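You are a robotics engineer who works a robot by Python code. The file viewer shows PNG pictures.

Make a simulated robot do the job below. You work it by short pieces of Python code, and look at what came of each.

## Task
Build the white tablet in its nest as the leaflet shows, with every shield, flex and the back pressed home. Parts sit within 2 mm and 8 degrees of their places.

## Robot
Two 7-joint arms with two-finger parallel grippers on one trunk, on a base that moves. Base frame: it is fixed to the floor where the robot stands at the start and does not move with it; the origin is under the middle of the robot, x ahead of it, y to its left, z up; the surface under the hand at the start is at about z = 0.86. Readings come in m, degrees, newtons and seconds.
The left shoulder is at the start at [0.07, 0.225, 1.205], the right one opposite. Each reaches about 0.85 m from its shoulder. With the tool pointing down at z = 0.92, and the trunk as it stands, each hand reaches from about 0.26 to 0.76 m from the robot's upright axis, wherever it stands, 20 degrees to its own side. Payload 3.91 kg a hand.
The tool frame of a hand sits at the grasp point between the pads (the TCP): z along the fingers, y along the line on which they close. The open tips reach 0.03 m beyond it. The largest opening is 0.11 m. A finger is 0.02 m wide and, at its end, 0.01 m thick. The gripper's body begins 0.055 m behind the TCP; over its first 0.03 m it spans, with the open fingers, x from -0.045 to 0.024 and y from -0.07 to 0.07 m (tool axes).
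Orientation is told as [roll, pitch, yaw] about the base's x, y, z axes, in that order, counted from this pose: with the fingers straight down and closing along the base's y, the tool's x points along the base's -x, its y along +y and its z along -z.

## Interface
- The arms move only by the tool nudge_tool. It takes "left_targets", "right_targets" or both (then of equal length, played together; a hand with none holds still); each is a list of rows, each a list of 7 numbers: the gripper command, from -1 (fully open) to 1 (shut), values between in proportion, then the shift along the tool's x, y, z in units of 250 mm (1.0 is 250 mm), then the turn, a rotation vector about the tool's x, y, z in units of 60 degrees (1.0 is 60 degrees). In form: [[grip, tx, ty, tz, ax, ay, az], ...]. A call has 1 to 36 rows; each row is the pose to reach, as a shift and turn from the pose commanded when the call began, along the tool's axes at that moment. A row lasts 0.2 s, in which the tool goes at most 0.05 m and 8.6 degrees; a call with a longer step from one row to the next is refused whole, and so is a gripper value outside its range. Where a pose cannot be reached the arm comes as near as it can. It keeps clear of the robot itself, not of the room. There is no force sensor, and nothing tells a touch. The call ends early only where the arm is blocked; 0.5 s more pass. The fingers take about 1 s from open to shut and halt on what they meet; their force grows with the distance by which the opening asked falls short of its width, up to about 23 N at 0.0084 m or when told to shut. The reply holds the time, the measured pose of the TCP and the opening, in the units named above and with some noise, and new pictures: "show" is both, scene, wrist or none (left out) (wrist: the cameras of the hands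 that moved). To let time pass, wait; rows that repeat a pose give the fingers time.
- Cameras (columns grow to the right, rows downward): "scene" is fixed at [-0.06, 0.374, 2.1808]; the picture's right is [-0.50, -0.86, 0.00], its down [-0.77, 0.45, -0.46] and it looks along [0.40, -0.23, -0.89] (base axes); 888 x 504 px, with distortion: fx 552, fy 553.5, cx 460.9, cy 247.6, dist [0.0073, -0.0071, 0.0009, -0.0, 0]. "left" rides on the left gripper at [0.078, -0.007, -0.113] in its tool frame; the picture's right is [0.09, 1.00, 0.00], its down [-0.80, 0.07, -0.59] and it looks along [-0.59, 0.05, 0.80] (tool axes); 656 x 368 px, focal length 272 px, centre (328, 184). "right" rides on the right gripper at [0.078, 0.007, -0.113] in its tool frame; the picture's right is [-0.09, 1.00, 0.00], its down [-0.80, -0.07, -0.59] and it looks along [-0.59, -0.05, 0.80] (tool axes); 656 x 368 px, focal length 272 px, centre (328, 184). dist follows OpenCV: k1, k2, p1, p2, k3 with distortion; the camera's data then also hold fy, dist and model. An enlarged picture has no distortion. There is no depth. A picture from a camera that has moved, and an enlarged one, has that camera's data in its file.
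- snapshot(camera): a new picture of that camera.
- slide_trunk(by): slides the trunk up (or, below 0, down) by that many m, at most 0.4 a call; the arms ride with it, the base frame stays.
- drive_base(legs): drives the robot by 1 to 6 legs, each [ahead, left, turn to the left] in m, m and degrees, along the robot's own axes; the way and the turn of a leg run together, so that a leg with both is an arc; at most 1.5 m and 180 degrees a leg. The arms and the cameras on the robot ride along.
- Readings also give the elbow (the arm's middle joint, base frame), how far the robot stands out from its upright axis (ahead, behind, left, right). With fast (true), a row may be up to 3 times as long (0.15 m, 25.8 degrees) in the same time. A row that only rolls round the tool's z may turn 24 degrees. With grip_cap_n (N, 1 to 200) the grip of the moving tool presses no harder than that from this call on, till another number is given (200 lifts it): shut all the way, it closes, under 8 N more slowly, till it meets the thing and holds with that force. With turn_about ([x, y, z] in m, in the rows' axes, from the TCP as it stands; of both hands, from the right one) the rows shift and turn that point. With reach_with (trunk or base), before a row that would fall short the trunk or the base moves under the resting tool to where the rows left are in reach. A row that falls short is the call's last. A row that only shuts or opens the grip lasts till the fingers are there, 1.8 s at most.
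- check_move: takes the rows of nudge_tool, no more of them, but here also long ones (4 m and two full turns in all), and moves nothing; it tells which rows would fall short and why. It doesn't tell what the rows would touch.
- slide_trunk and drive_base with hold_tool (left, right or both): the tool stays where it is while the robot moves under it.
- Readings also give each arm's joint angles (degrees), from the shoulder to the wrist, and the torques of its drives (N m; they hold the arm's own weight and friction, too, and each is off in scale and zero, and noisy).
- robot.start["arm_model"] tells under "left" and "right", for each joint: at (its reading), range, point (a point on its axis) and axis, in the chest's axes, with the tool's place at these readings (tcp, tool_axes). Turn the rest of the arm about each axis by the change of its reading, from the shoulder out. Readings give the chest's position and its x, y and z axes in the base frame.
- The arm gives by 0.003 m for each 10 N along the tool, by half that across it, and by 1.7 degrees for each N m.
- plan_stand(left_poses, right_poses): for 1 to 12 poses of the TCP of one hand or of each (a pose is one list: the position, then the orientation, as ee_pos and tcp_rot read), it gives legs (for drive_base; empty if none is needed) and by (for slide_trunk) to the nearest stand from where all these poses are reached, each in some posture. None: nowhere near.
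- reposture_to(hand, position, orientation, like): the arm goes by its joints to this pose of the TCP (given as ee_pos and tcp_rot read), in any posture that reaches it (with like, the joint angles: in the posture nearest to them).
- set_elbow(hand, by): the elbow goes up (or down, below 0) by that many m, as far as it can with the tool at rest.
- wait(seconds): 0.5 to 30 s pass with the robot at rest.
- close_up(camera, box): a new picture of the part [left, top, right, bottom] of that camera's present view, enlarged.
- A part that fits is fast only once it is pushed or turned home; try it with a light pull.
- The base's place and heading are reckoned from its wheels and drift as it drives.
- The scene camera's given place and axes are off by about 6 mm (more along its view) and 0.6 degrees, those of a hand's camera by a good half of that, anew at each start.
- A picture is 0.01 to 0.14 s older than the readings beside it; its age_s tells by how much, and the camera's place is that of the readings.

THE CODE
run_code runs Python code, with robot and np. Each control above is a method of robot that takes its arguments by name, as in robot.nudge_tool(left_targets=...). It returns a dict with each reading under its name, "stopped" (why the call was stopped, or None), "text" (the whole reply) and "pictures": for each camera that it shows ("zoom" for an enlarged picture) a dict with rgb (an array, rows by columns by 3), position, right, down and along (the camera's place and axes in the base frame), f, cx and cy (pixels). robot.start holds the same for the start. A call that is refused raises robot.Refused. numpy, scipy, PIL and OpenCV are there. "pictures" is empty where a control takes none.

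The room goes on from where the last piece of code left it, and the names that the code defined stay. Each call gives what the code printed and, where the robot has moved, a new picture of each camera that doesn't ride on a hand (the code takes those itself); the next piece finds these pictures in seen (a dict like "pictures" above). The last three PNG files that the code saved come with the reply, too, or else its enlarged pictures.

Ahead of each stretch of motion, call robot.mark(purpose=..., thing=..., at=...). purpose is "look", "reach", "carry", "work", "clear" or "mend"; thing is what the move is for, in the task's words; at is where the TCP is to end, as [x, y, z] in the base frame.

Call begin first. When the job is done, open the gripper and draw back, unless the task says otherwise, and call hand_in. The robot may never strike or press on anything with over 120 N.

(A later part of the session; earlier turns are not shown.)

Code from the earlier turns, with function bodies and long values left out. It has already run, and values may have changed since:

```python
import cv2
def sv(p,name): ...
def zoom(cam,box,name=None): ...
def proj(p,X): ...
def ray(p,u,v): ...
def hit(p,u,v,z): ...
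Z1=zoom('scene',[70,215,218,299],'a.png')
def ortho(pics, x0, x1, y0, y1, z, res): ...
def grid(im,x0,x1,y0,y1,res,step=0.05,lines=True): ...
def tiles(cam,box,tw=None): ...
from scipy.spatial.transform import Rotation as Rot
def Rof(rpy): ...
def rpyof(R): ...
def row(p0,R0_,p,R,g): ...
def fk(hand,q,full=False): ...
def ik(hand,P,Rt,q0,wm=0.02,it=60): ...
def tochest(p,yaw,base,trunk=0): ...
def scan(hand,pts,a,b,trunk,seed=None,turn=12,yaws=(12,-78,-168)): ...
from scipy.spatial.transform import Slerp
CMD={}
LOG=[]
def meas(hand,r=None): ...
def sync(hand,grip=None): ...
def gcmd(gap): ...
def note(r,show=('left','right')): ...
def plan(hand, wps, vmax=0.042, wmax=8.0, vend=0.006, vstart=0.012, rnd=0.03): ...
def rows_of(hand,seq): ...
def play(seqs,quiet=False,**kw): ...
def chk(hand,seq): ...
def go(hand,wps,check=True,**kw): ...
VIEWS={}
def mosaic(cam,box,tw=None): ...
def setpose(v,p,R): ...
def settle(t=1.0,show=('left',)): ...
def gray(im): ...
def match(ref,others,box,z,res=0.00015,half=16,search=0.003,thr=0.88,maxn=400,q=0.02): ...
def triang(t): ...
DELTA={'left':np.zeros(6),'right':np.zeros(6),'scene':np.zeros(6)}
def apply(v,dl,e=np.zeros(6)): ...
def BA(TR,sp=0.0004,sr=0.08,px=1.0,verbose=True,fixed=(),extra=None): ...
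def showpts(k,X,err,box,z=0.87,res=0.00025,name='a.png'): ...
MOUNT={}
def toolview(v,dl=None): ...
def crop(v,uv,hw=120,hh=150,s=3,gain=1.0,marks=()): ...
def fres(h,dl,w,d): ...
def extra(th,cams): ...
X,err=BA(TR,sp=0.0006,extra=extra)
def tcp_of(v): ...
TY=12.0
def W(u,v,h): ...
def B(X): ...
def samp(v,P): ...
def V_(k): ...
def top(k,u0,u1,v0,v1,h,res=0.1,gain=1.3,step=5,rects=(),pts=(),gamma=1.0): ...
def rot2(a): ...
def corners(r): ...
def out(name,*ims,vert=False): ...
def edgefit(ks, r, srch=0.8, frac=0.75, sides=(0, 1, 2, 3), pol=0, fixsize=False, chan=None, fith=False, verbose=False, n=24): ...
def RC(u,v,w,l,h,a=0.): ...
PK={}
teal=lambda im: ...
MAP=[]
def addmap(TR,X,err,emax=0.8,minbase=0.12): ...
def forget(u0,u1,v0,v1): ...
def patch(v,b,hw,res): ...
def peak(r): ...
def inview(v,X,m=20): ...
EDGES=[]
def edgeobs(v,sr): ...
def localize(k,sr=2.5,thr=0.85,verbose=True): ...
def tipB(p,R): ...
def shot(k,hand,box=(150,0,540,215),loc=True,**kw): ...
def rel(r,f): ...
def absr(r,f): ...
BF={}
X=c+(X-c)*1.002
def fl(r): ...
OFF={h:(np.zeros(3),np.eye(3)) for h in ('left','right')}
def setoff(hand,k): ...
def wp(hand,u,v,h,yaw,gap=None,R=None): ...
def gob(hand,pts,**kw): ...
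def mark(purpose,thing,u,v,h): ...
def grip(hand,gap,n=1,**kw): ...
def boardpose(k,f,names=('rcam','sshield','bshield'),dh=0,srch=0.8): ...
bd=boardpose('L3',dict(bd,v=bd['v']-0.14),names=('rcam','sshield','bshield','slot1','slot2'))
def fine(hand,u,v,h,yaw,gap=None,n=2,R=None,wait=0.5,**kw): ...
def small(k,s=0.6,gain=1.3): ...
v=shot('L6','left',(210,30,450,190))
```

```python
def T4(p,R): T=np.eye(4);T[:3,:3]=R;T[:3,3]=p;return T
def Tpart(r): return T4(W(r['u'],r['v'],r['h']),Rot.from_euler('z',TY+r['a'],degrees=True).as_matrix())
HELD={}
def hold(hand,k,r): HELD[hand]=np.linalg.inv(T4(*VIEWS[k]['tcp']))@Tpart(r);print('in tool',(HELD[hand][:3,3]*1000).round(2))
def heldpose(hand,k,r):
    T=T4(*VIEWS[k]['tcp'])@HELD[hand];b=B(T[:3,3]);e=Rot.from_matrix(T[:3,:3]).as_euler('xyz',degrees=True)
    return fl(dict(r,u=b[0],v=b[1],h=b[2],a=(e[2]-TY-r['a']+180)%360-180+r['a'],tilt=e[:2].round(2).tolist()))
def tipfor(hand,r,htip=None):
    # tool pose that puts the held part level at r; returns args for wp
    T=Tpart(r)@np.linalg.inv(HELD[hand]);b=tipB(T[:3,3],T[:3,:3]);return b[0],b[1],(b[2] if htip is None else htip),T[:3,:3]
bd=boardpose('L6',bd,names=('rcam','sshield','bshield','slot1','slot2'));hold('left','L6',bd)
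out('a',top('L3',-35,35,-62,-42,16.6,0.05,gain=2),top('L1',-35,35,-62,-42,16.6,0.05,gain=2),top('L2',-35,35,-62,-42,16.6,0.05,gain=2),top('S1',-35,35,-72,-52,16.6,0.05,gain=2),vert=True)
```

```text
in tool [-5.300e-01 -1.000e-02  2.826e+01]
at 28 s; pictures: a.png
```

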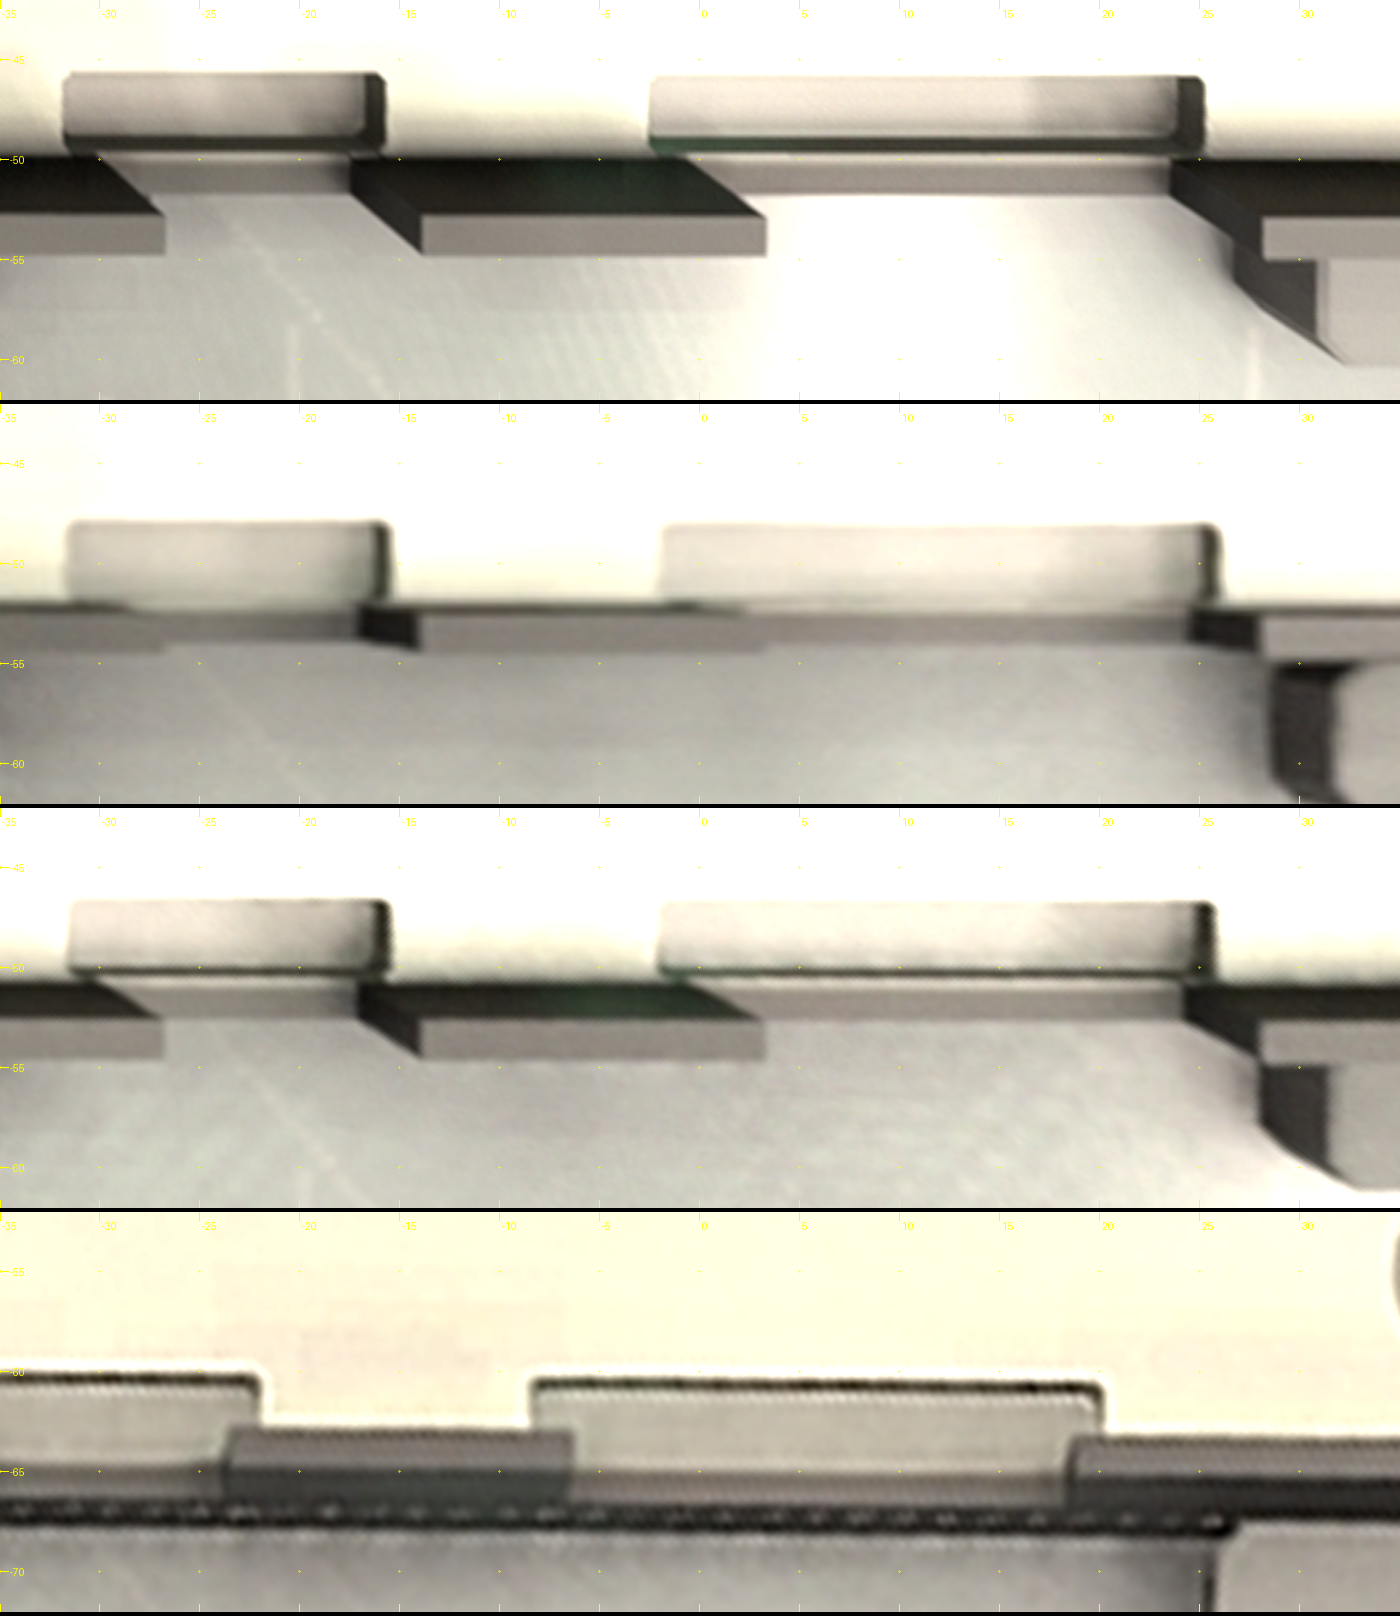

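```python
forget(-176,-121,-56,36)
EDGES[:]=[(PK[k],(0,1,2,3) if k!='batt' else (0,2),-1) for k in ('batt','green','fcam')]
setoff('left','L6')
tgt=dict(PK['board'],h=12.4)
u,v_,h,R=tipfor('left',tgt,19.0);print(u,v_,rpyof(R))
OFF['left']=(OFF['left'][0]*0.7,np.eye(3))
mark('carry','main board',u,v_,17.4)
gob('left',[(-148.4,-10.6,32,175.8),(u-6,v_-1,32,0,None,R),(u,v_,19.0,0,None,R)],rnd=0.012,vend=0.003,vstart=0.005)
settle(0.6)
v=shot('L7','left',(150,0,600,215));out('a',small('L7',0.65))
hp=heldpose('left','L7',bd);print(hp);print(boardpose('L7',hp,names=('rcam','sshield','bshield','slot1','slot2')));print(PK['board'])
```

```text
-64.48356472099653 10.224491779302053 [  -0.36334944    0.36534036 -168.16295386]
t=30.6 left p=[0.4526, 0.4257, 0.9101] rot=[-0.4, 0.3, -168.0] gap=0.0435 q=[93, 26, -118, 101, -63, -3, -16] err(mm)=[0.6, -0.8, 1.2] (deg)=[0.02, 0.07, 0.16]
t=31.2 left p=[0.4526, 0.4258, 0.9101] rot=[-0.4, 0.3, -168.0] gap=0.0435 q=[93, 26, -118, 101, -63, -3, -16] err(mm)=[0.6, -0.7, 1.2] (deg)=[0.02, 0.07, 0.16]
L7 pts 18/20 edges 25/25 med 0.37 e [-0.35  1.56  0.52 -0.    0.02  0.03] sd [0.07 0.06 0.14]
   tip [-65.71  10.77  19.85] yaw -180.05 tilt [-0.36  0.22] | vis-cmd [-0.63  0.95  1.  ] read-cmd [0.79 0.43 1.25] gap 43.5
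{'u': -65.7, 'v': 10.23, 'w': 43.97, 'l': 83.97, 'a': -0.05, 'h': 21.59, 'q': '0.01/[24, 24, 24, 24]', 'scale': 1.0006, 'res': 0.02, 'tilt': [0.0, 0.15]}
{'u': -65.7, 'v': 10.23, 'w': 43.97, 'l': 83.97, 'a': -0.05, 'h': 21.59, 'q': '0.01/[24, 24, 24, 24]', 'scale': 1.0019, 'res': 0.07, 'tilt': [0.0, 0.15]}
{'u': -64.48, 'v': 9.68, 'w': 44.54, 'l': 84.63, 'a': -0.16, 'h': 12.15, 'q': '0.03/[66, 72, 72, 72]'}
at 31 s; pictures: scene, a.png
```

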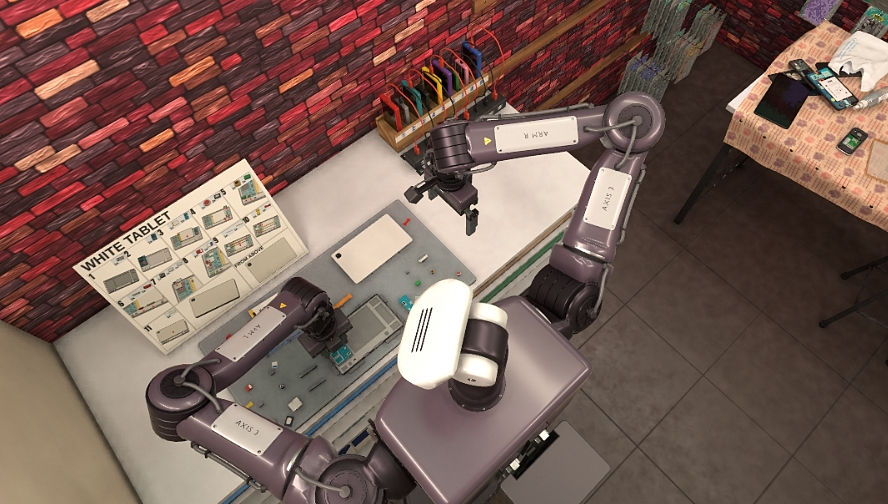

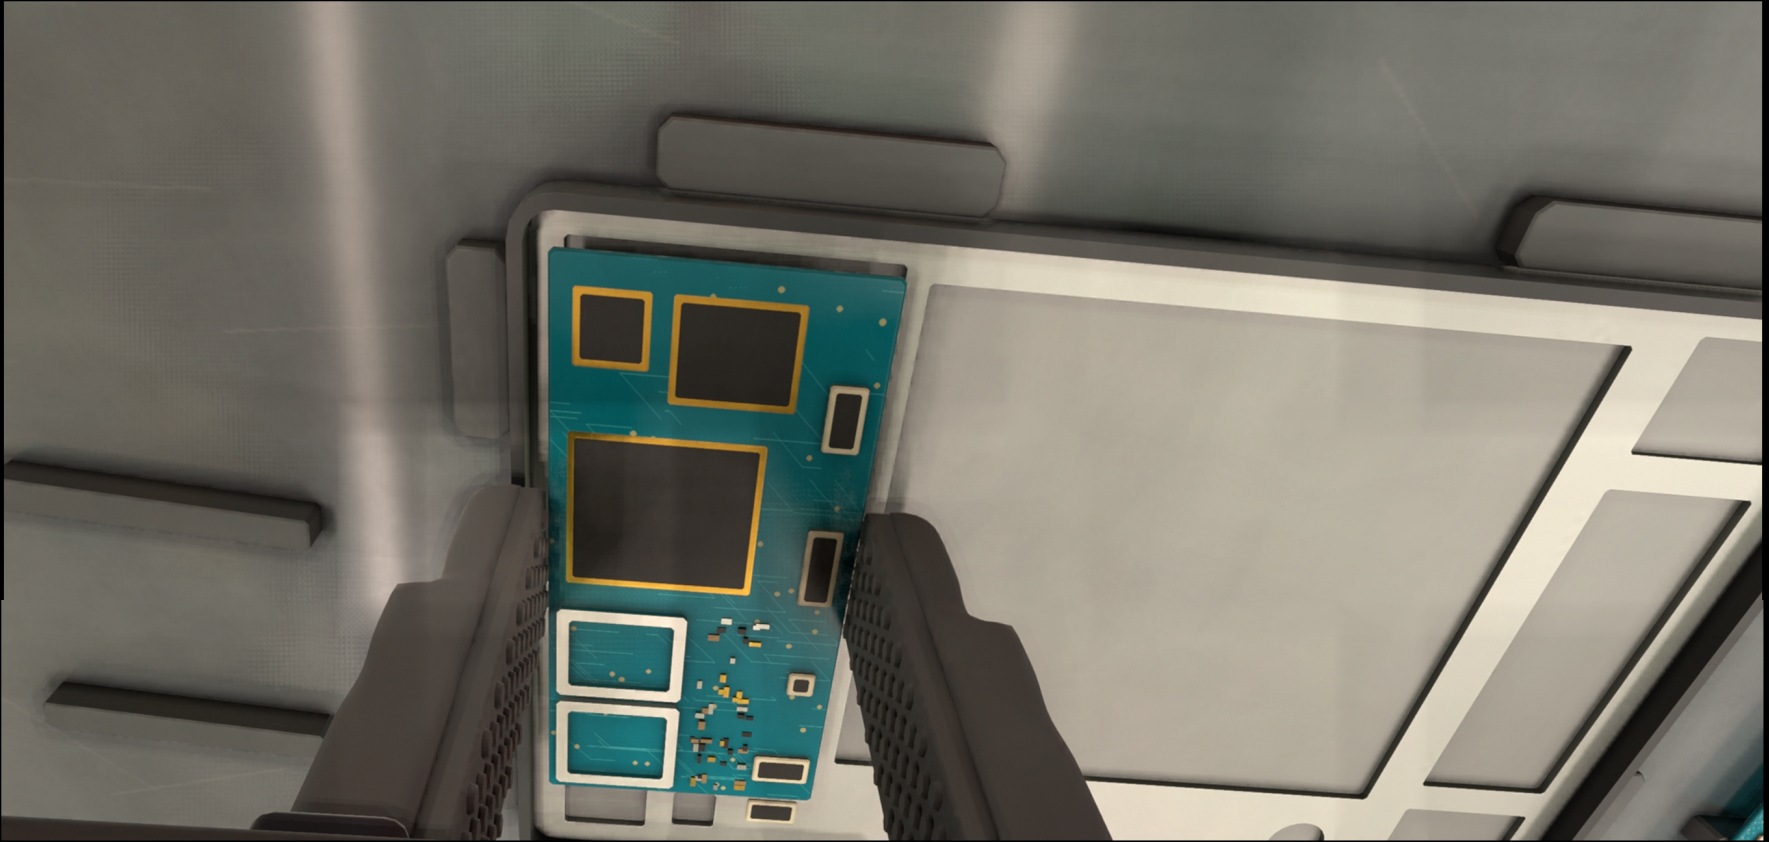

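```python
for nm,r,ks in (('spkF',RC(77.3,43.1,22.6,16.6,12.15,-0.16),['L7']),('sub',RC(77.2,1.3,22.6,56.6,12.15,-0.16),['L7'])):
    print(nm,edgefit('L7',r,pol=-1),edgefit('L1',r,pol=-1))
print(edgefit('L7',PK['batt'],pol=-1),edgefit('L7',PK['board'],pol=-1,sides=(2,),fixsize=True))
EDGES[0]=(PK['batt'],(0,1,2,3),-1)
def place_step(hand,k,tgt,htip,**kw):
    setoff(hand,k);u,v_,h,R=tipfor(hand,tgt,htip)
    # keep the commanded tilt, correct yaw only
    Rv=VIEWS[k]['tcp'][1];dyaw=Rot.from_matrix(R@Rv.T).as_rotvec()[2]
    Rn=Rot.from_rotvec([0,0,dyaw]).as_matrix()@Rv
    T=T4(np.zeros(3),Rn)@HELD[hand];c=W(tgt['u'],tgt['v'],0)-T[:3,3]+Rn[:,2]*0.03;b=B(c)
    return fine(hand,b[0],b[1],htip,0,R=Rn,**kw)
place_step('left','L7',tgt,17.6)
v=shot('L8','left',(200,0,600,215));out('a',small('L8',0.4))
hp=heldpose('left','L8',bd);print(hp);print(edgefit('L8',PK['board'],pol=-1,sides=(2,),fixsize=True))
```

```text
spkF {'u': 77.34, 'v': 43.3, 'w': 22.6, 'l': 16.63, 'a': -0.08, 'h': 12.15, 'q': '0.00/[24, 0, 8, 24]'} {'u': 77.5, 'v': 43.34, 'w': 22.36, 'l': 16.72, 'a': -0.13, 'h': 12.15, 'q': '0.04/[23, 17, 24, 17]'}
sub {'u': 77.34, 'v': 1.3, 'w': 22.6, 'l': 56.63, 'a': -0.01, 'h': 12.15, 'q': '0.01/[24, 24, 24, 24]'} {'u': 77.41, 'v': 1.32, 'w': 22.33, 'l': 56.76, 'a': -0.16, 'h': 12.15, 'q': '0.05/[24, 19, 23, 21]'}
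{'u': 9.38, 'v': 9.47, 'w': 96.5, 'l': 80.62, 'a': -0.09, 'h': 12.2, 'q': '0.01/[14, 24, 24, 15]'} {'u': -64.48, 'v': 9.6, 'w': 44.54, 'l': 84.63, 'a': -0.12, 'h': 12.15, 'q': '0.00/[0, 0, 24, 0]'}
t=31.9 left p=[0.452, 0.4246, 0.9078] rot=[-0.4, 0.3, -168.0] gap=0.0435 q=[92, 26, -118, 101, -63, -3, -16] err(mm)=[0.3, -0.6, 1.2] (deg)=[0.02, 0.07, 0.27]
t=32.6 left p=[0.452, 0.4246, 0.9079] rot=[-0.4, 0.3, -168.0] gap=0.0435 q=[92, 26, -119, 101, -63, -3, -16] err(mm)=[0.3, -0.6, 1.3] (deg)=[0.02, 0.07, 0.27]
L8 pts 16/21 edges 40/41 med 0.38 e [-0.51  0.2   1.07 -0.03  0.01  0.03] sd [0.07 0.05 0.11]
   tip [-65.02   9.58  17.31] yaw -180.11 tilt [-0.48  0.27] | vis-cmd [-1.11  0.28  0.71] read-cmd [0.62 0.15 1.3 ] gap 43.5
{'u': -65.02, 'v': 9.04, 'w': 43.97, 'l': 83.97, 'a': -0.11, 'h': 19.05, 'q': '0.01/[24, 24, 24, 24]', 'scale': 1.0006, 'res': 0.02, 'tilt': [0.11, 0.09]}
{'u': -64.48, 'v': 9.65, 'w': 44.54, 'l': 84.63, 'a': -0.16, 'h': 12.15, 'q': '0.00/[0, 0, 24, 0]'}
at 33 s; pictures: scene, a.png
```

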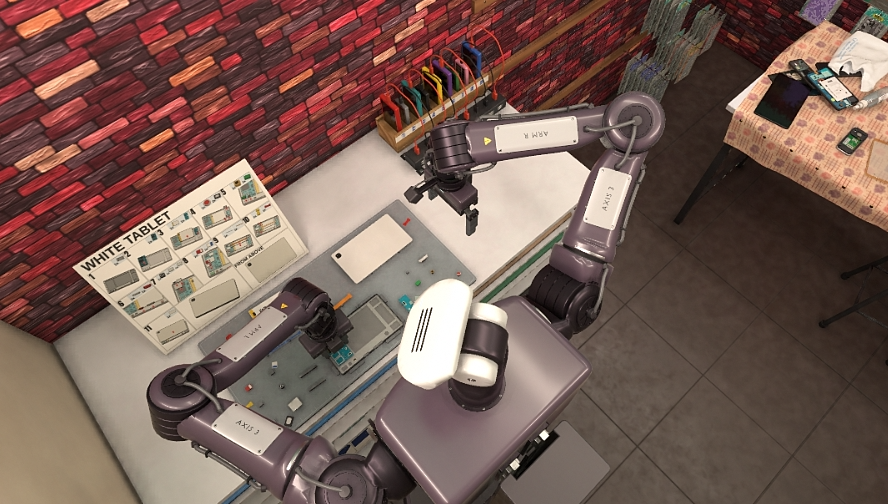

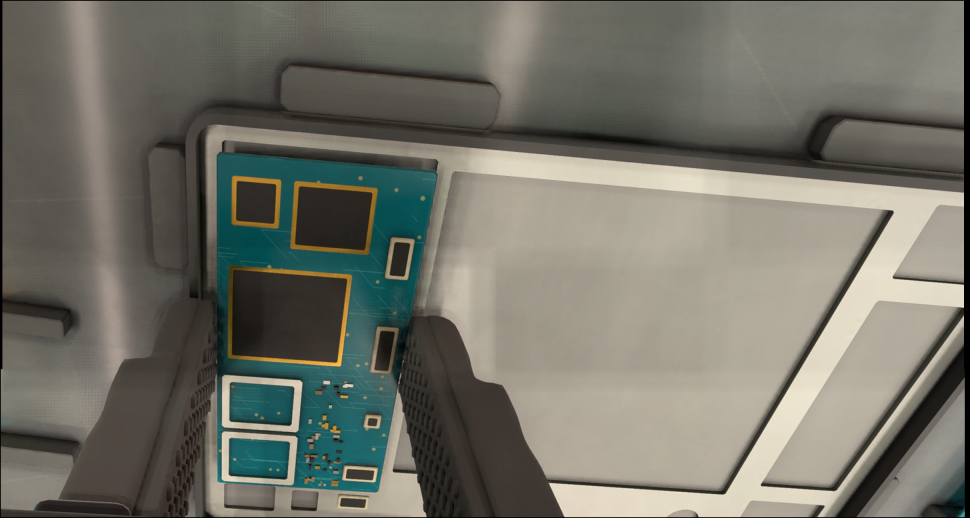

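```python
PK['spkF']=RC(77.36,43.3,22.6,16.6,12.15,-0.14);PK['sub']=RC(77.3,1.3,22.6,56.6,12.15,-0.14);PK['batt'].update(u=9.42,w=96.55)
EDGES+= [(PK['spkF'],(0,1,2,3),-1),(PK['sub'],(0,1,2,3),-1)]
place_step('left','L8',tgt,17.4,n=1)
v=shot('L9','left',(200,0,600,215));out('a',small('L9',0.3))
hp=heldpose('left','L9',bd);print(hp)
```

```text
t=33.0 left p=[0.4521, 0.4239, 0.9076] rot=[-0.4, 0.3, -168.0] gap=0.0435 q=[92, 26, -118, 101, -63, -3, -16] err(mm)=[-0.4, -0.9, 0.9] (deg)=[0.02, 0.07, 0.33]
t=33.5 left p=[0.4522, 0.4239, 0.9075] rot=[-0.4, 0.3, -168.0] gap=0.0435 q=[92, 26, -118, 101, -63, -3, -16] err(mm)=[-0.3, -0.9, 0.8] (deg)=[0.02, 0.07, 0.33]
L9 pts 15/20 edges 66/67 med 0.39 e [ 0.42  0.25 -0.65 -0.07 -0.01  0.03] sd [0.08 0.05 0.1 ]
   tip [-63.63   9.95  17.73] yaw -180.13 tilt [-0.47  0.26] | vis-cmd [-0.26  0.02  1.04] read-cmd [ 0.81 -0.44  0.81] gap 43.5
{'u': -63.62, 'v': 9.41, 'w': 43.97, 'l': 83.97, 'a': -0.12, 'h': 19.47, 'q': '0.01/[24, 24, 24, 24]', 'scale': 1.0006, 'res': 0.02, 'tilt': [0.11, 0.11]}
at 34 s; pictures: scene, a.png
```

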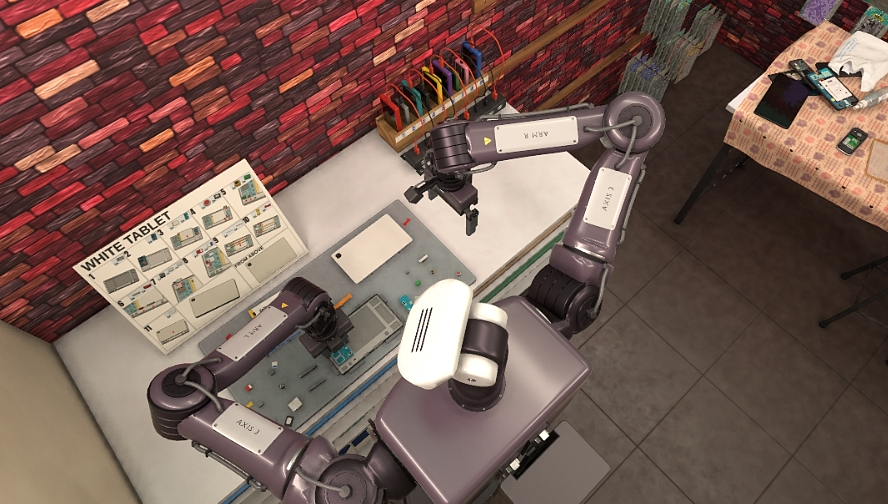

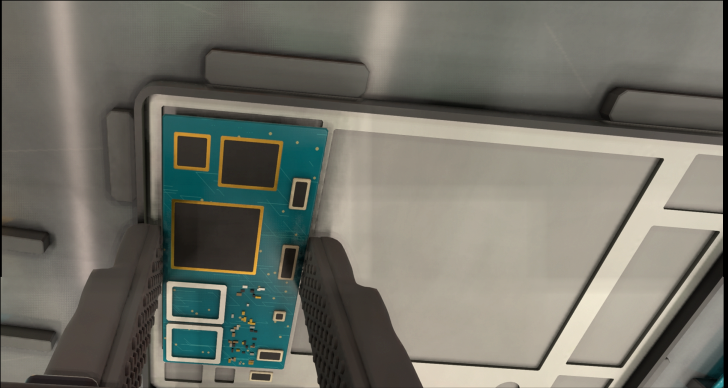

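```python
for r in LOG[-12:]:
    print(r['clock'],r['left_ee_pos'],r['left_joint angles'],r['left_joint torques'],r['chest position'],r['chest axes'][0],r['chest axes'][2],r['robot x, y, heading'],r['right_ee_pos'],r['trunk travel left (down, up)'])
for k in ('L7','L8','L9'): localize(k,sr=1)
for k in ('L4','L5','L6','L7','L8','L9'):
    v=VIEWS[k];p,R=MOUNT['left'];Rg=v['Rg']@R.T;print(k,'given-cam tcp - cmd',(B(v['pg']-Rg@p)-B(v['cp'])).round(2),'ee-cmd',(B(v['tp'])-B(v['cp'])).round(2),'vis-cmd',(B(v['tcp'][0])-B(v['cp'])).round(2))
```

```text
24.8 [0.4144, 0.5006, 0.9033] [96.2, 39.9, -125.0, 109.0, -59.0, -5.2, -28.2] [20.72, -0.19, 6.75, -0.02, 0.17, -0.07, 0.07] [0.0542, 0.2385, 1.3027] [0.9773, 0.2117, -0.0037] [0.0037, 0.0006, 1.0] [0.0495, 0.2401, 12.1] [0.4913, 0.0763, 1.1801] [-0.799, 0.141]
25.3 [0.4144, 0.5003, 0.9034] [96.2, 40.0, -125.0, 109.1, -59.0, -5.2, -28.2] [21.36, 0.09, 6.71, -0.41, 0.08, 0.04, 0.04] [0.0542, 0.2384, 1.3027] [0.9773, 0.2117, -0.0037] [0.0037, 0.0005, 1.0] [0.0495, 0.2401, 12.1] [0.4914, 0.0762, 1.1801] [-0.799, 0.141]
26.2 [0.4146, 0.5042, 0.9049] [96.4, 40.8, -125.1, 109.3, -58.7, -5.3, -28.9] [20.62, -0.45, 6.76, -0.75, 0.06, 0.08, 0.07] [0.0541, 0.2385, 1.3027] [0.9773, 0.2117, -0.0037] [0.0036, 0.0006, 1.0] [0.0495, 0.2401, 12.1] [0.4913, 0.0763, 1.1801] [-0.799, 0.141]
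26.7 [0.4145, 0.5042, 0.9049] [96.4, 40.8, -125.1, 109.3, -58.7, -5.3, -28.8] [20.69, -0.42, 6.74, -0.41, 0.1, 0.03, 0.04] [0.0541, 0.2385, 1.3027] [0.9773, 0.2117, -0.0037] [0.0036, 0.0006, 1.0] [0.0495, 0.2401, 12.1] [0.4913, 0.0763, 1.1801] [-0.799, 0.141]
27.4 [0.4149, 0.5036, 0.9041] [96.3, 40.4, -125.2, 109.4, -58.9, -5.8, -28.4] [19.33, -0.6, 6.24, -0.34, 0.12, 0.14, 0.05] [0.054, 0.2383, 1.3027] [0.9773, 0.2117, -0.0036] [0.0036, 0.0005, 1.0] [0.0495, 0.2401, 12.1] [0.4913, 0.0762, 1.1801] [-0.799, 0.141]
28.2 [0.4149, 0.5036, 0.9041] [96.3, 40.4, -125.2, 109.4, -58.9, -5.8, -28.4] [19.54, -0.25, 6.06, 0.1, 0.17, 0.23, 0.03] [0.0541, 0.2384, 1.3027] [0.9773, 0.2117, -0.0036] [0.0036, 0.0005, 1.0] [0.0495, 0.2401, 12.1] [0.4913, 0.0762, 1.18] [-0.799, 0.141]
30.6 [0.4526, 0.4257, 0.9101] [92.9, 25.9, -118.4, 101.0, -63.0, -3.0, -16.4] [23.48, 0.31, 7.17, -1.0, 0.08, 0.1, 0.01] [0.0546, 0.2379, 1.3027] [0.9773, 0.2117, -0.0039] [0.004, 0.0001, 1.0] [0.0495, 0.2401, 12.1] [0.4916, 0.0758, 1.1799] [-0.799, 0.141]
31.2 [0.4526, 0.4258, 0.9101] [92.9, 25.9, -118.4, 101.0, -63.0, -3.0, -16.4] [22.9, 0.17, 7.19, -0.95, 0.08, 0.0, 0.04] [0.0545, 0.2379, 1.3027] [0.9773, 0.2117, -0.0039] [0.0039, 0.0001, 1.0] [0.0495, 0.2401, 12.1] [0.4915, 0.0757, 1.1799] [-0.799, 0.141]
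31.9 [0.452, 0.4246, 0.9078] [92.5, 25.7, -118.5, 100.9, -62.8, -3.4, -16.3] [22.46, -0.22, 7.02, -1.09, 0.1, 0.02, 0.1] [0.0545, 0.2379, 1.3027] [0.9773, 0.2117, -0.0039] [0.0039, 0.0001, 1.0] [0.0495, 0.2401, 12.1] [0.4915, 0.0757, 1.1799] [-0.799, 0.141]
32.6 [0.452, 0.4246, 0.9079] [92.5, 25.7, -118.6, 100.9, -62.8, -3.4, -16.3] [22.52, -0.17, 7.01, -0.57, 0.11, 0.11, 0.06] [0.0545, 0.2379, 1.3027] [0.9773, 0.2117, -0.0039] [0.0039, 0.0002, 1.0] [0.0495, 0.2401, 12.1] [0.4915, 0.0758, 1.1799] [-0.799, 0.141]
33.0 [0.4521, 0.4239, 0.9076] [92.5, 25.5, -118.5, 100.8, -62.9, -3.3, -16.2] [22.22, -0.14, 7.28, -1.27, 0.06, 0.07, 0.07] [0.0545, 0.238, 1.3026] [0.9773, 0.2117, -0.0039] [0.0039, 0.0002, 1.0] [0.0495, 0.2401, 12.1] [0.4915, 0.0758, 1.1799] [-0.799, 0.141]
33.5 [0.4522, 0.4239, 0.9075] [92.5, 25.5, -118.4, 100.8, -62.9, -3.3, -16.2] [22.85, 0.38, 7.22, -0.81, 0.08, -0.01, 0.03] [0.0545, 0.2379, 1.3027] [0.9773, 0.2117, -0.0039] [0.0039, 0.0002, 1.0] [0.0495, 0.2401, 12.1] [0.4915, 0.0758, 1.18] [-0.799, 0.141]
L7 pts 18/20 edges 68/69 med 0.35 e [-0.33  1.53  0.58  0.03  0.    0.02] sd [0.07 0.05 0.11]
   tip [-65.69  10.8   19.91] yaw -180.07 tilt [-0.4   0.24] | vis-cmd [-0.6   0.96  1.06] read-cmd [0.79 0.43 1.25] gap 43.5
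L8 pts 20/23 edges 66/68 med 0.36 e [-0.52  0.23  1.09 -0.04  0.01  0.04] sd [0.07 0.05 0.1 ]
   tip [-65.05   9.58  17.33] yaw -180.10 tilt [-0.47  0.28] | vis-cmd [-1.15  0.28  0.73] read-cmd [0.62 0.15 1.3 ] gap 43.5
L9 pts 15/20 edges 66/67 med 0.38 e [ 0.42  0.25 -0.65 -0.07 -0.01  0.03] sd [0.08 0.05 0.1 ]
   tip [-63.63   9.95  17.73] yaw -180.13 tilt [-0.47  0.26] | vis-cmd [-0.26  0.02  1.04] read-cmd [ 0.81 -0.44  0.81] gap 43.5
L4 given-cam tcp - cmd [ 0.71 -0.64 -1.07] ee-cmd [ 1.9  -0.01 -0.73] vis-cmd [ 0.77  0.19 -0.52]
L5 given-cam tcp - cmd [ 0.31  0.01 -0.24] ee-cmd [0.53 0.53 0.48] vis-cmd [0.29 0.52 0.1 ]
L6 given-cam tcp - cmd [ 0.36  0.65 -1.18] ee-cmd [1.08 0.74 0.4 ] vis-cmd [0.84 0.46 0.21]
L7 given-cam tcp - cmd [0.96 0.96 0.48] ee-cmd [0.79 0.43 1.25] vis-cmd [-0.6   0.96  1.06]
L8 given-cam tcp - cmd [-0.81  0.74 -0.36] ee-cmd [0.62 0.15 1.3 ] vis-cmd [-1.15  0.28  0.73]
L9 given-cam tcp - cmd [-0.1  -0.45  1.69] ee-cmd [ 0.81 -0.44  0.81] vis-cmd [-0.26  0.02  1.04]
at 34 s; pictures: none, as the robot has not moved
```

```python
place_step('left','L9',tgt,17.4,n=2)
v=shot('L10','left',(200,0,600,215));out('a',small('L10',0.3))
hp=heldpose('left','L10',bd);print(hp)
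```

```text
t=34.3 left p=[0.4518, 0.4254, 0.9069] rot=[-0.4, 0.3, -168.0] gap=0.0435 q=[93, 25, -119, 100, -62, -3, -16] err(mm)=[-0.7, -0.3, 0.5] (deg)=[0.02, 0.07, 0.36]
t=34.8 left p=[0.4518, 0.4254, 0.9069] rot=[-0.4, 0.3, -168.0] gap=0.0435 q=[93, 25, -119, 100, -62, -3, -16] err(mm)=[-0.7, -0.3, 0.5] (deg)=[0.02, 0.07, 0.36]
L10 pts 13/15 edges 69/69 med 0.31 e [ 0.66  0.1   0.05 -0.02 -0.01 -0.01] sd [0.07 0.05 0.1 ]
   tip [-63.75  10.17  17.09] yaw -180.12 tilt [-0.45  0.23] | vis-cmd [ 0.47 -0.02  0.73] read-cmd [ 0.11 -0.78  0.54] gap 43.5
{'u': -63.74, 'v': 9.63, 'w': 43.97, 'l': 83.97, 'a': -0.12, 'h': 18.83, 'q': '0.01/[24, 24, 24, 24]', 'scale': 1.0006, 'res': 0.02, 'tilt': [0.09, 0.14]}
at 35 s; pictures: scene, a.png
```

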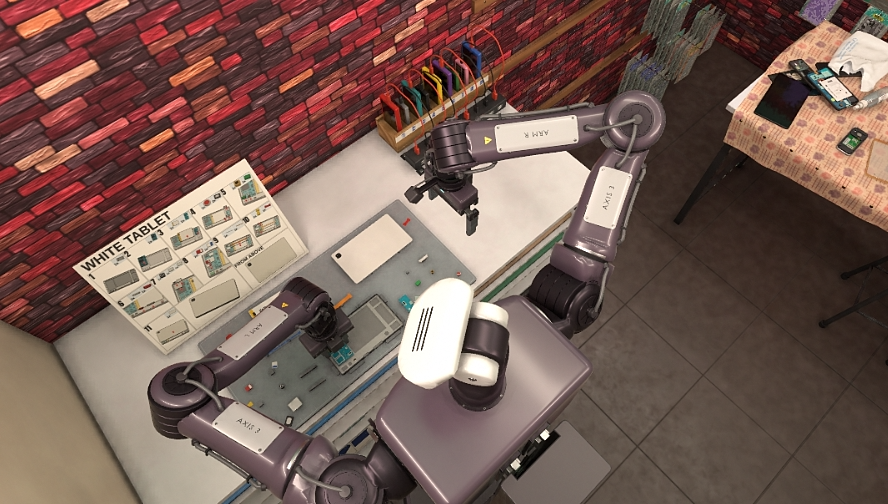

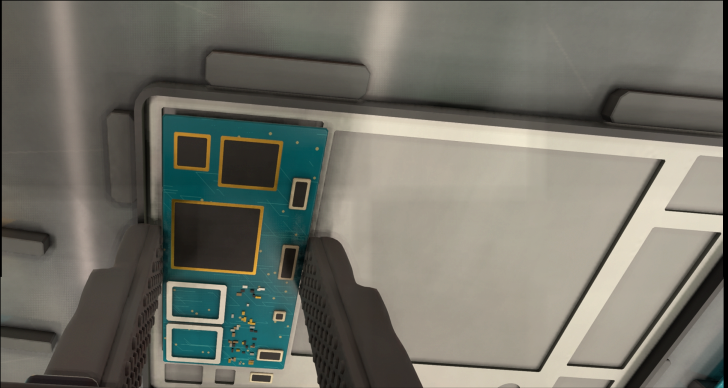

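```python
def step(hand,du,dv,dh=0,dyaw=0,n=2,wait=0.5,gap=None):
    c=CMD[hand];d=W(du,dv,dh)-W(0,0,0);g=c['g'] if gap is None else gcmd(gap/1000)
    r=play({hand:[(c['p']+d*s,Rot.from_euler('z',dyaw*s,degrees=True).as_matrix()@c['R'],c['g']+(g-c['g'])*s) for s in np.linspace(0,1,n+1)[1:]]})
    if wait: r=settle(wait,())
    return r
step('left',-0.55,0,0.1)
v=shot('L11','left',(200,0,600,215));out('a',small('L11',0.3))
hp=heldpose('left','L11',bd);print(hp)
```

```text
t=35.4 left p=[0.4526, 0.4265, 0.9068] rot=[-0.4, 0.2, -168.0] gap=0.0435 q=[93, 25, -119, 100, -62, -3, -16] err(mm)=[0.2, 0.3, 0.3] (deg)=[0.0, 0.17, 0.36]
L11 pts 13/17 edges 68/68 med 0.35 e [ 0.88  0.82 -0.18 -0.06 -0.02  0.  ] sd [0.08 0.05 0.11]
   tip [-64.8   10.59  17.29] yaw -180.03 tilt [-0.44  0.21] | vis-cmd [-0.04  0.42  0.82] read-cmd [-0.52  0.39  0.34] gap 43.5
{'u': -64.8, 'v': 10.05, 'w': 43.97, 'l': 83.97, 'a': -0.02, 'h': 19.03, 'q': '0.01/[24, 24, 24, 24]', 'scale': 1.0006, 'res': 0.02, 'tilt': [0.08, 0.16]}
at 36 s; pictures: scene, a.png
```

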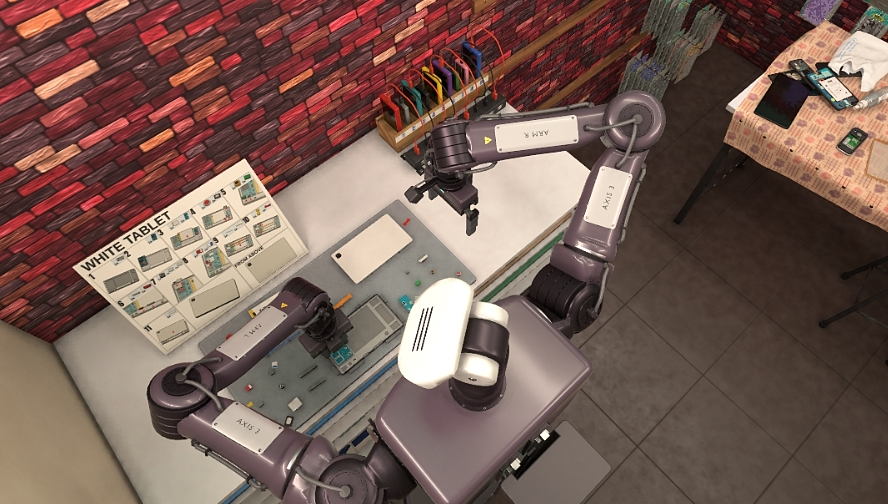

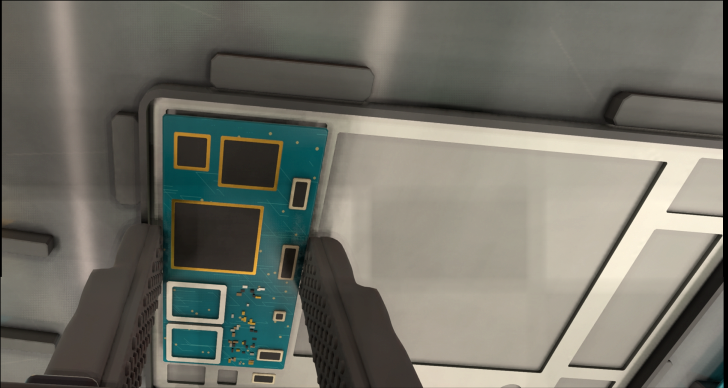

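```python
grip('left',49);settle(0.6,())
v=shot('L12','left',(200,0,600,215));out('a',small('L12',0.6))
q=boardpose('L12',dict(bd,u=-64.6,v=9.8,a=-0.1,h=12.4),names=('rcam','sshield','bshield','slot1','slot2'),srch=1.0);print(q)
out('b',top('L12',-95,-35,-40,60,12.15,0.08,rects=[PK['board']]))
```

```text
t=36.7 left p=[0.453, 0.4266, 0.9068] rot=[-0.6, 0.2, -168.5] gap=0.0480 q=[93, 25, -119, 100, -62, -3, -17] err(mm)=[0.6, 0.4, 0.3] (deg)=[0.2, 0.21, -0.14]
L12 pts 22/24 edges 68/68 med 0.33 e [-0.31  0.05 -0.03 -0.05 -0.03 -0.01] sd [0.07 0.04 0.1 ]
   tip [-64.33  10.66  17.28] yaw -180.43 tilt [-0.51  0.11] | vis-cmd [0.47 0.53 0.82] read-cmd [-0.26  0.64  0.34] gap 48.1
{'u': -64.42, 'v': 10.11, 'w': 43.97, 'l': 83.97, 'a': -0.12, 'h': 12.4, 'q': '0.01/[24, 24, 24, 24]', 'scale': 0.9949, 'res': 0.19}
at 37 s; pictures: scene, a.png, b.png
```

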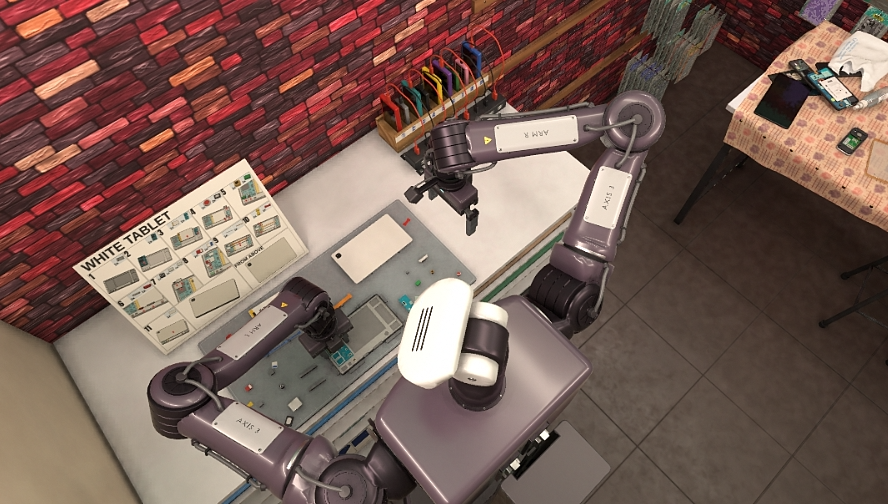

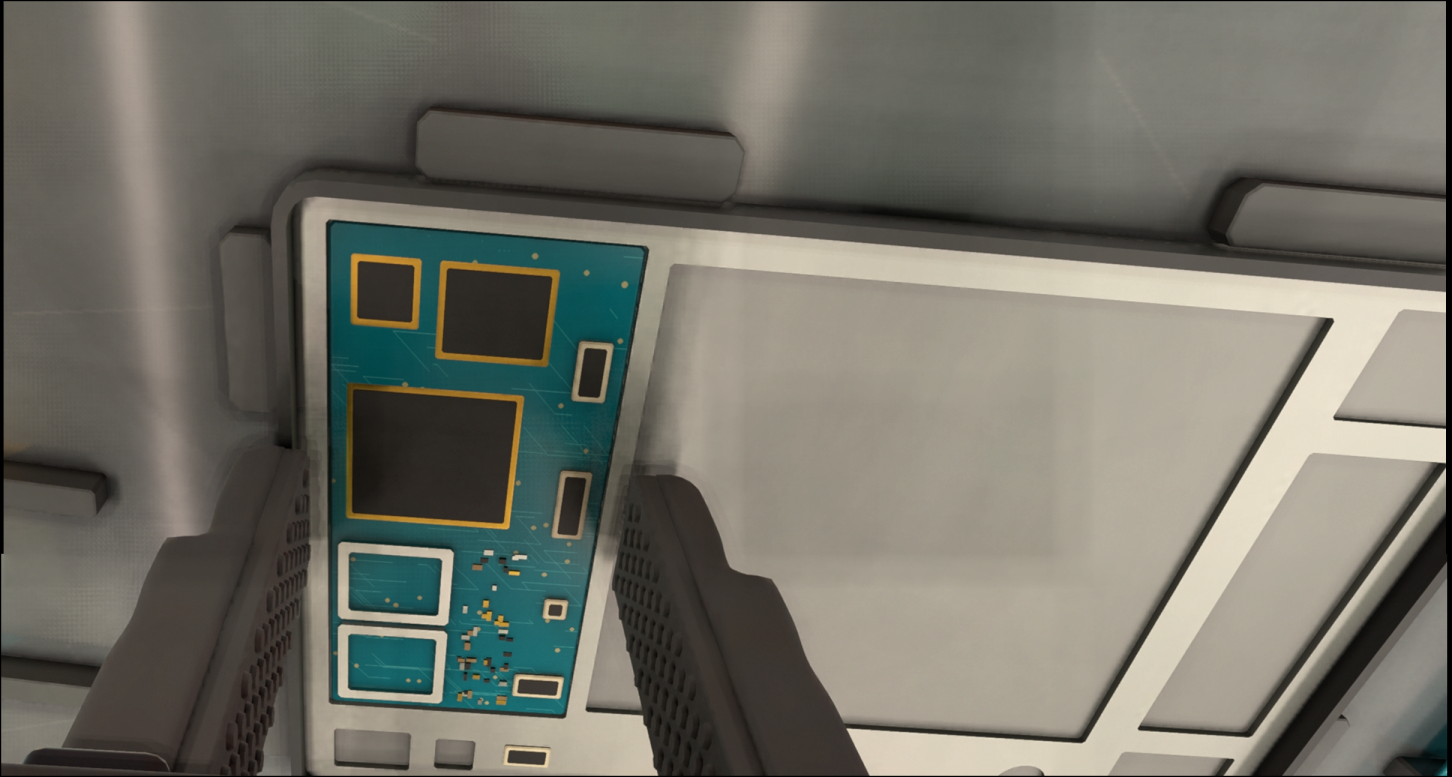

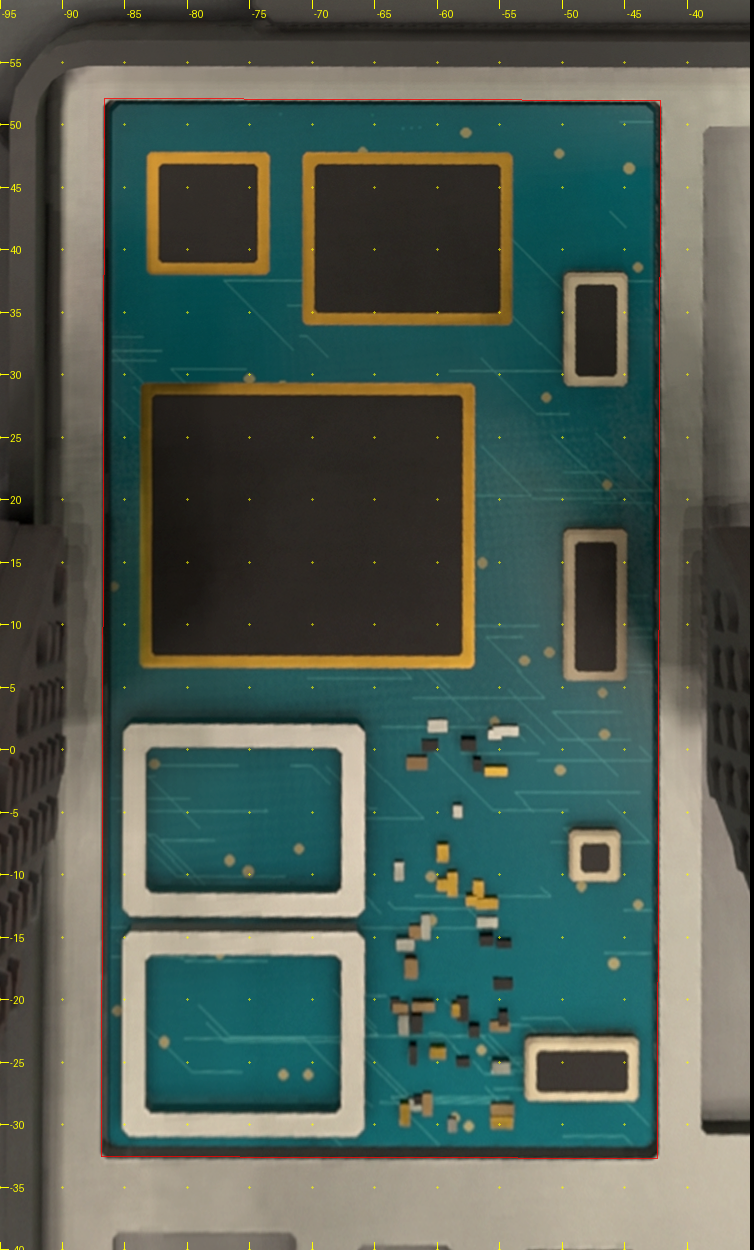

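```python
bd0=dict(bd)
NM5=('rcam','sshield','bshield','slot1','slot2')
q=dict(bd,u=-64.45,v=9.75,a=-0.12,h=11.7)
for i in range(2):
    q=boardpose('L12',q,names=NM5);print(q);q['h']=round(q['h']+(q['scale']-1.0006)*137,2)
BD=q
for x,e in zip(B(X),err):
    rr=rel(dict(u=x[0],v=x[1],a=0),bd0)
    if e<0.8 and abs(rr['u'])<20.5 and abs(rr['v'])<40.5 and 15.3<x[2]<17.3:
        a=absr(rr,BD);MAP.append(dict(b=np.array([a['u'],a['v'],x[2]-15.65+BD['h']]),refs=['L12']))
print(len(MAP))
localize('L12',sr=0.8)
# scene camera against the map
setpose(VIEWS['S1'],*apply(VIEWS['S1'],DELTA['scene']))
ts=[]
def cor(k,u,v,h): return proj(VIEWS[k],W(u,v,h))[0]
out('a',top('L1',-200,-75,135,240,16.7,0.13,step=10))
# leaflet plane
S=dict(f=1330.4,cx=1095.8,cy=234.8,position=Z1['position'],right=Z1['right'],down=Z1['down'],along=Z1['along'])
bl,br=hit(S,386,491,0.866),hit(S,730,243,0.866);dirb=(br-bl)/np.linalg.norm(br-bl)
for p0_,uv in ((bl,(161,281)),(br,(577,20))):
    d=ray(S,*uv);t_=((p0_-S['position'])@dirb)/(d@dirb);print(B(p0_).round(),B(S['position']+t_*d).round())
print(B(VIEWS['L1']['position']))
```

```text
{'u': -64.43, 'v': 9.77, 'w': 43.97, 'l': 83.97, 'a': -0.12, 'h': 11.7, 'q': '0.01/[24, 24, 24, 24]', 'scale': 0.9998, 'res': 0.01}
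{'u': -64.44, 'v': 9.72, 'w': 43.97, 'l': 83.97, 'a': -0.12, 'h': 11.59, 'q': '0.01/[24, 24, 24, 24]', 'scale': 1.0006, 'res': 0.02}
270
L12 pts 22/24 edges 68/68 med 0.33 e [-0.31  0.05 -0.03 -0.05 -0.03 -0.01] sd [0.07 0.04 0.1 ]
   tip [-64.33  10.66  17.28] yaw -180.43 tilt [-0.51  0.11] | vis-cmd [0.47 0.53 0.82] read-cmd [-0.26  0.64  0.34] gap 48.1
[-389.  269.    6.] [-389.  418.  268.]
[ 31. 267.   6.] [ 32. 414. 270.]
[-268.01885895  -11.67587359  387.65422837]
at 37 s; pictures: a.png
```

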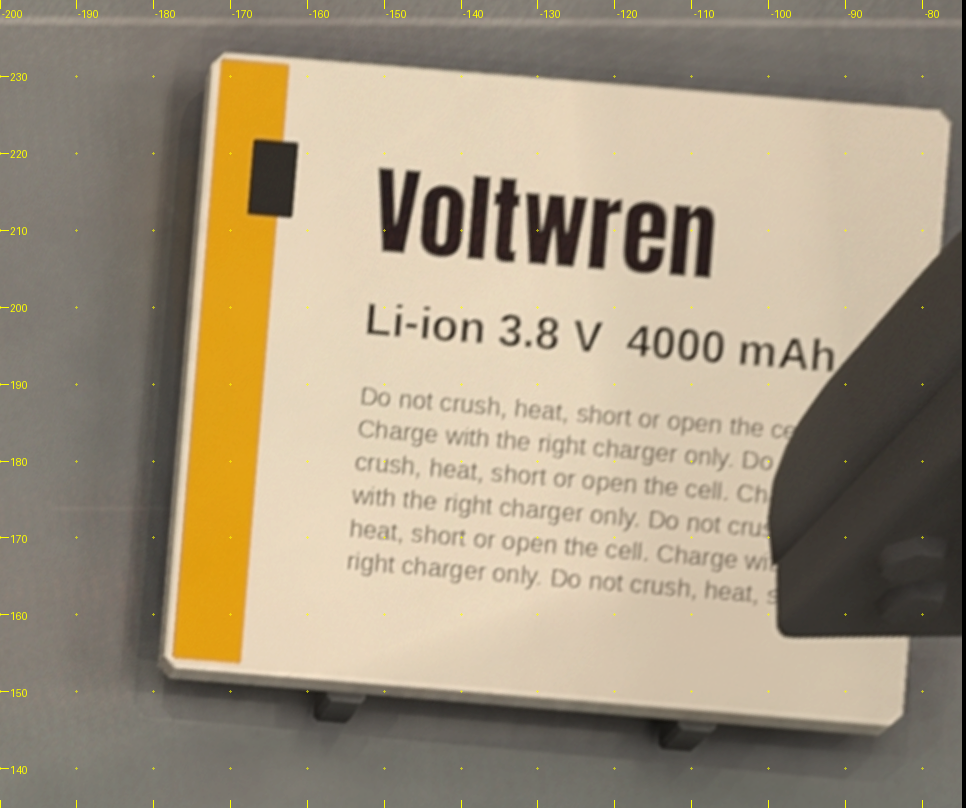

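```python
bt=edgefit('L1',RC(-127.3,189.4,96,80,17.4,-4.3),srch=1.5,pol=1,sides=(1,2));print(bt)
OFF['left']=(W(0,0.4,0.6)-W(0,0,0),np.eye(3))
mark('reach','battery',-127.3,189.3,17)
gob('left',[(-64.5,12,42,180,60),(-124,183,48,176,108),(-127.3,189.2,19.5,175.7,108)],rnd=0.02,vend=0.004,vstart=0.008)
settle(0.5,())
v=shot('L13','left',(150,0,520,215));out('a',small('L13',0.6))
```

```text
{'u': -127.68, 'v': 189.12, 'w': 95.96, 'l': 79.96, 'a': -4.63, 'h': 17.4, 'q': '0.01/[0, 6, 24, 0]'}
t=39.4 left p=[0.6142, 0.5276, 0.9083] rot=[0.1, -0.1, -172.5] gap=0.1087 q=[90, 13, -125, 52, -61, 20, -50] err(mm)=[-0.0, 2.8, -0.6] (deg)=[-0.11, 0.09, -0.2]
L13 pts 0/0 edges 0/0 med -1.00 e [0. 0. 0. 0. 0. 0.] sd [1. 1. 1.]
   tip [-128.8   189.67   19.34] yaw -184.33 tilt [-0.01  0.05] | vis-cmd [-1.5   0.85  0.44] read-cmd [-2.61  0.85 -0.1 ] gap 108.7
at 40 s; pictures: scene, a.png
```

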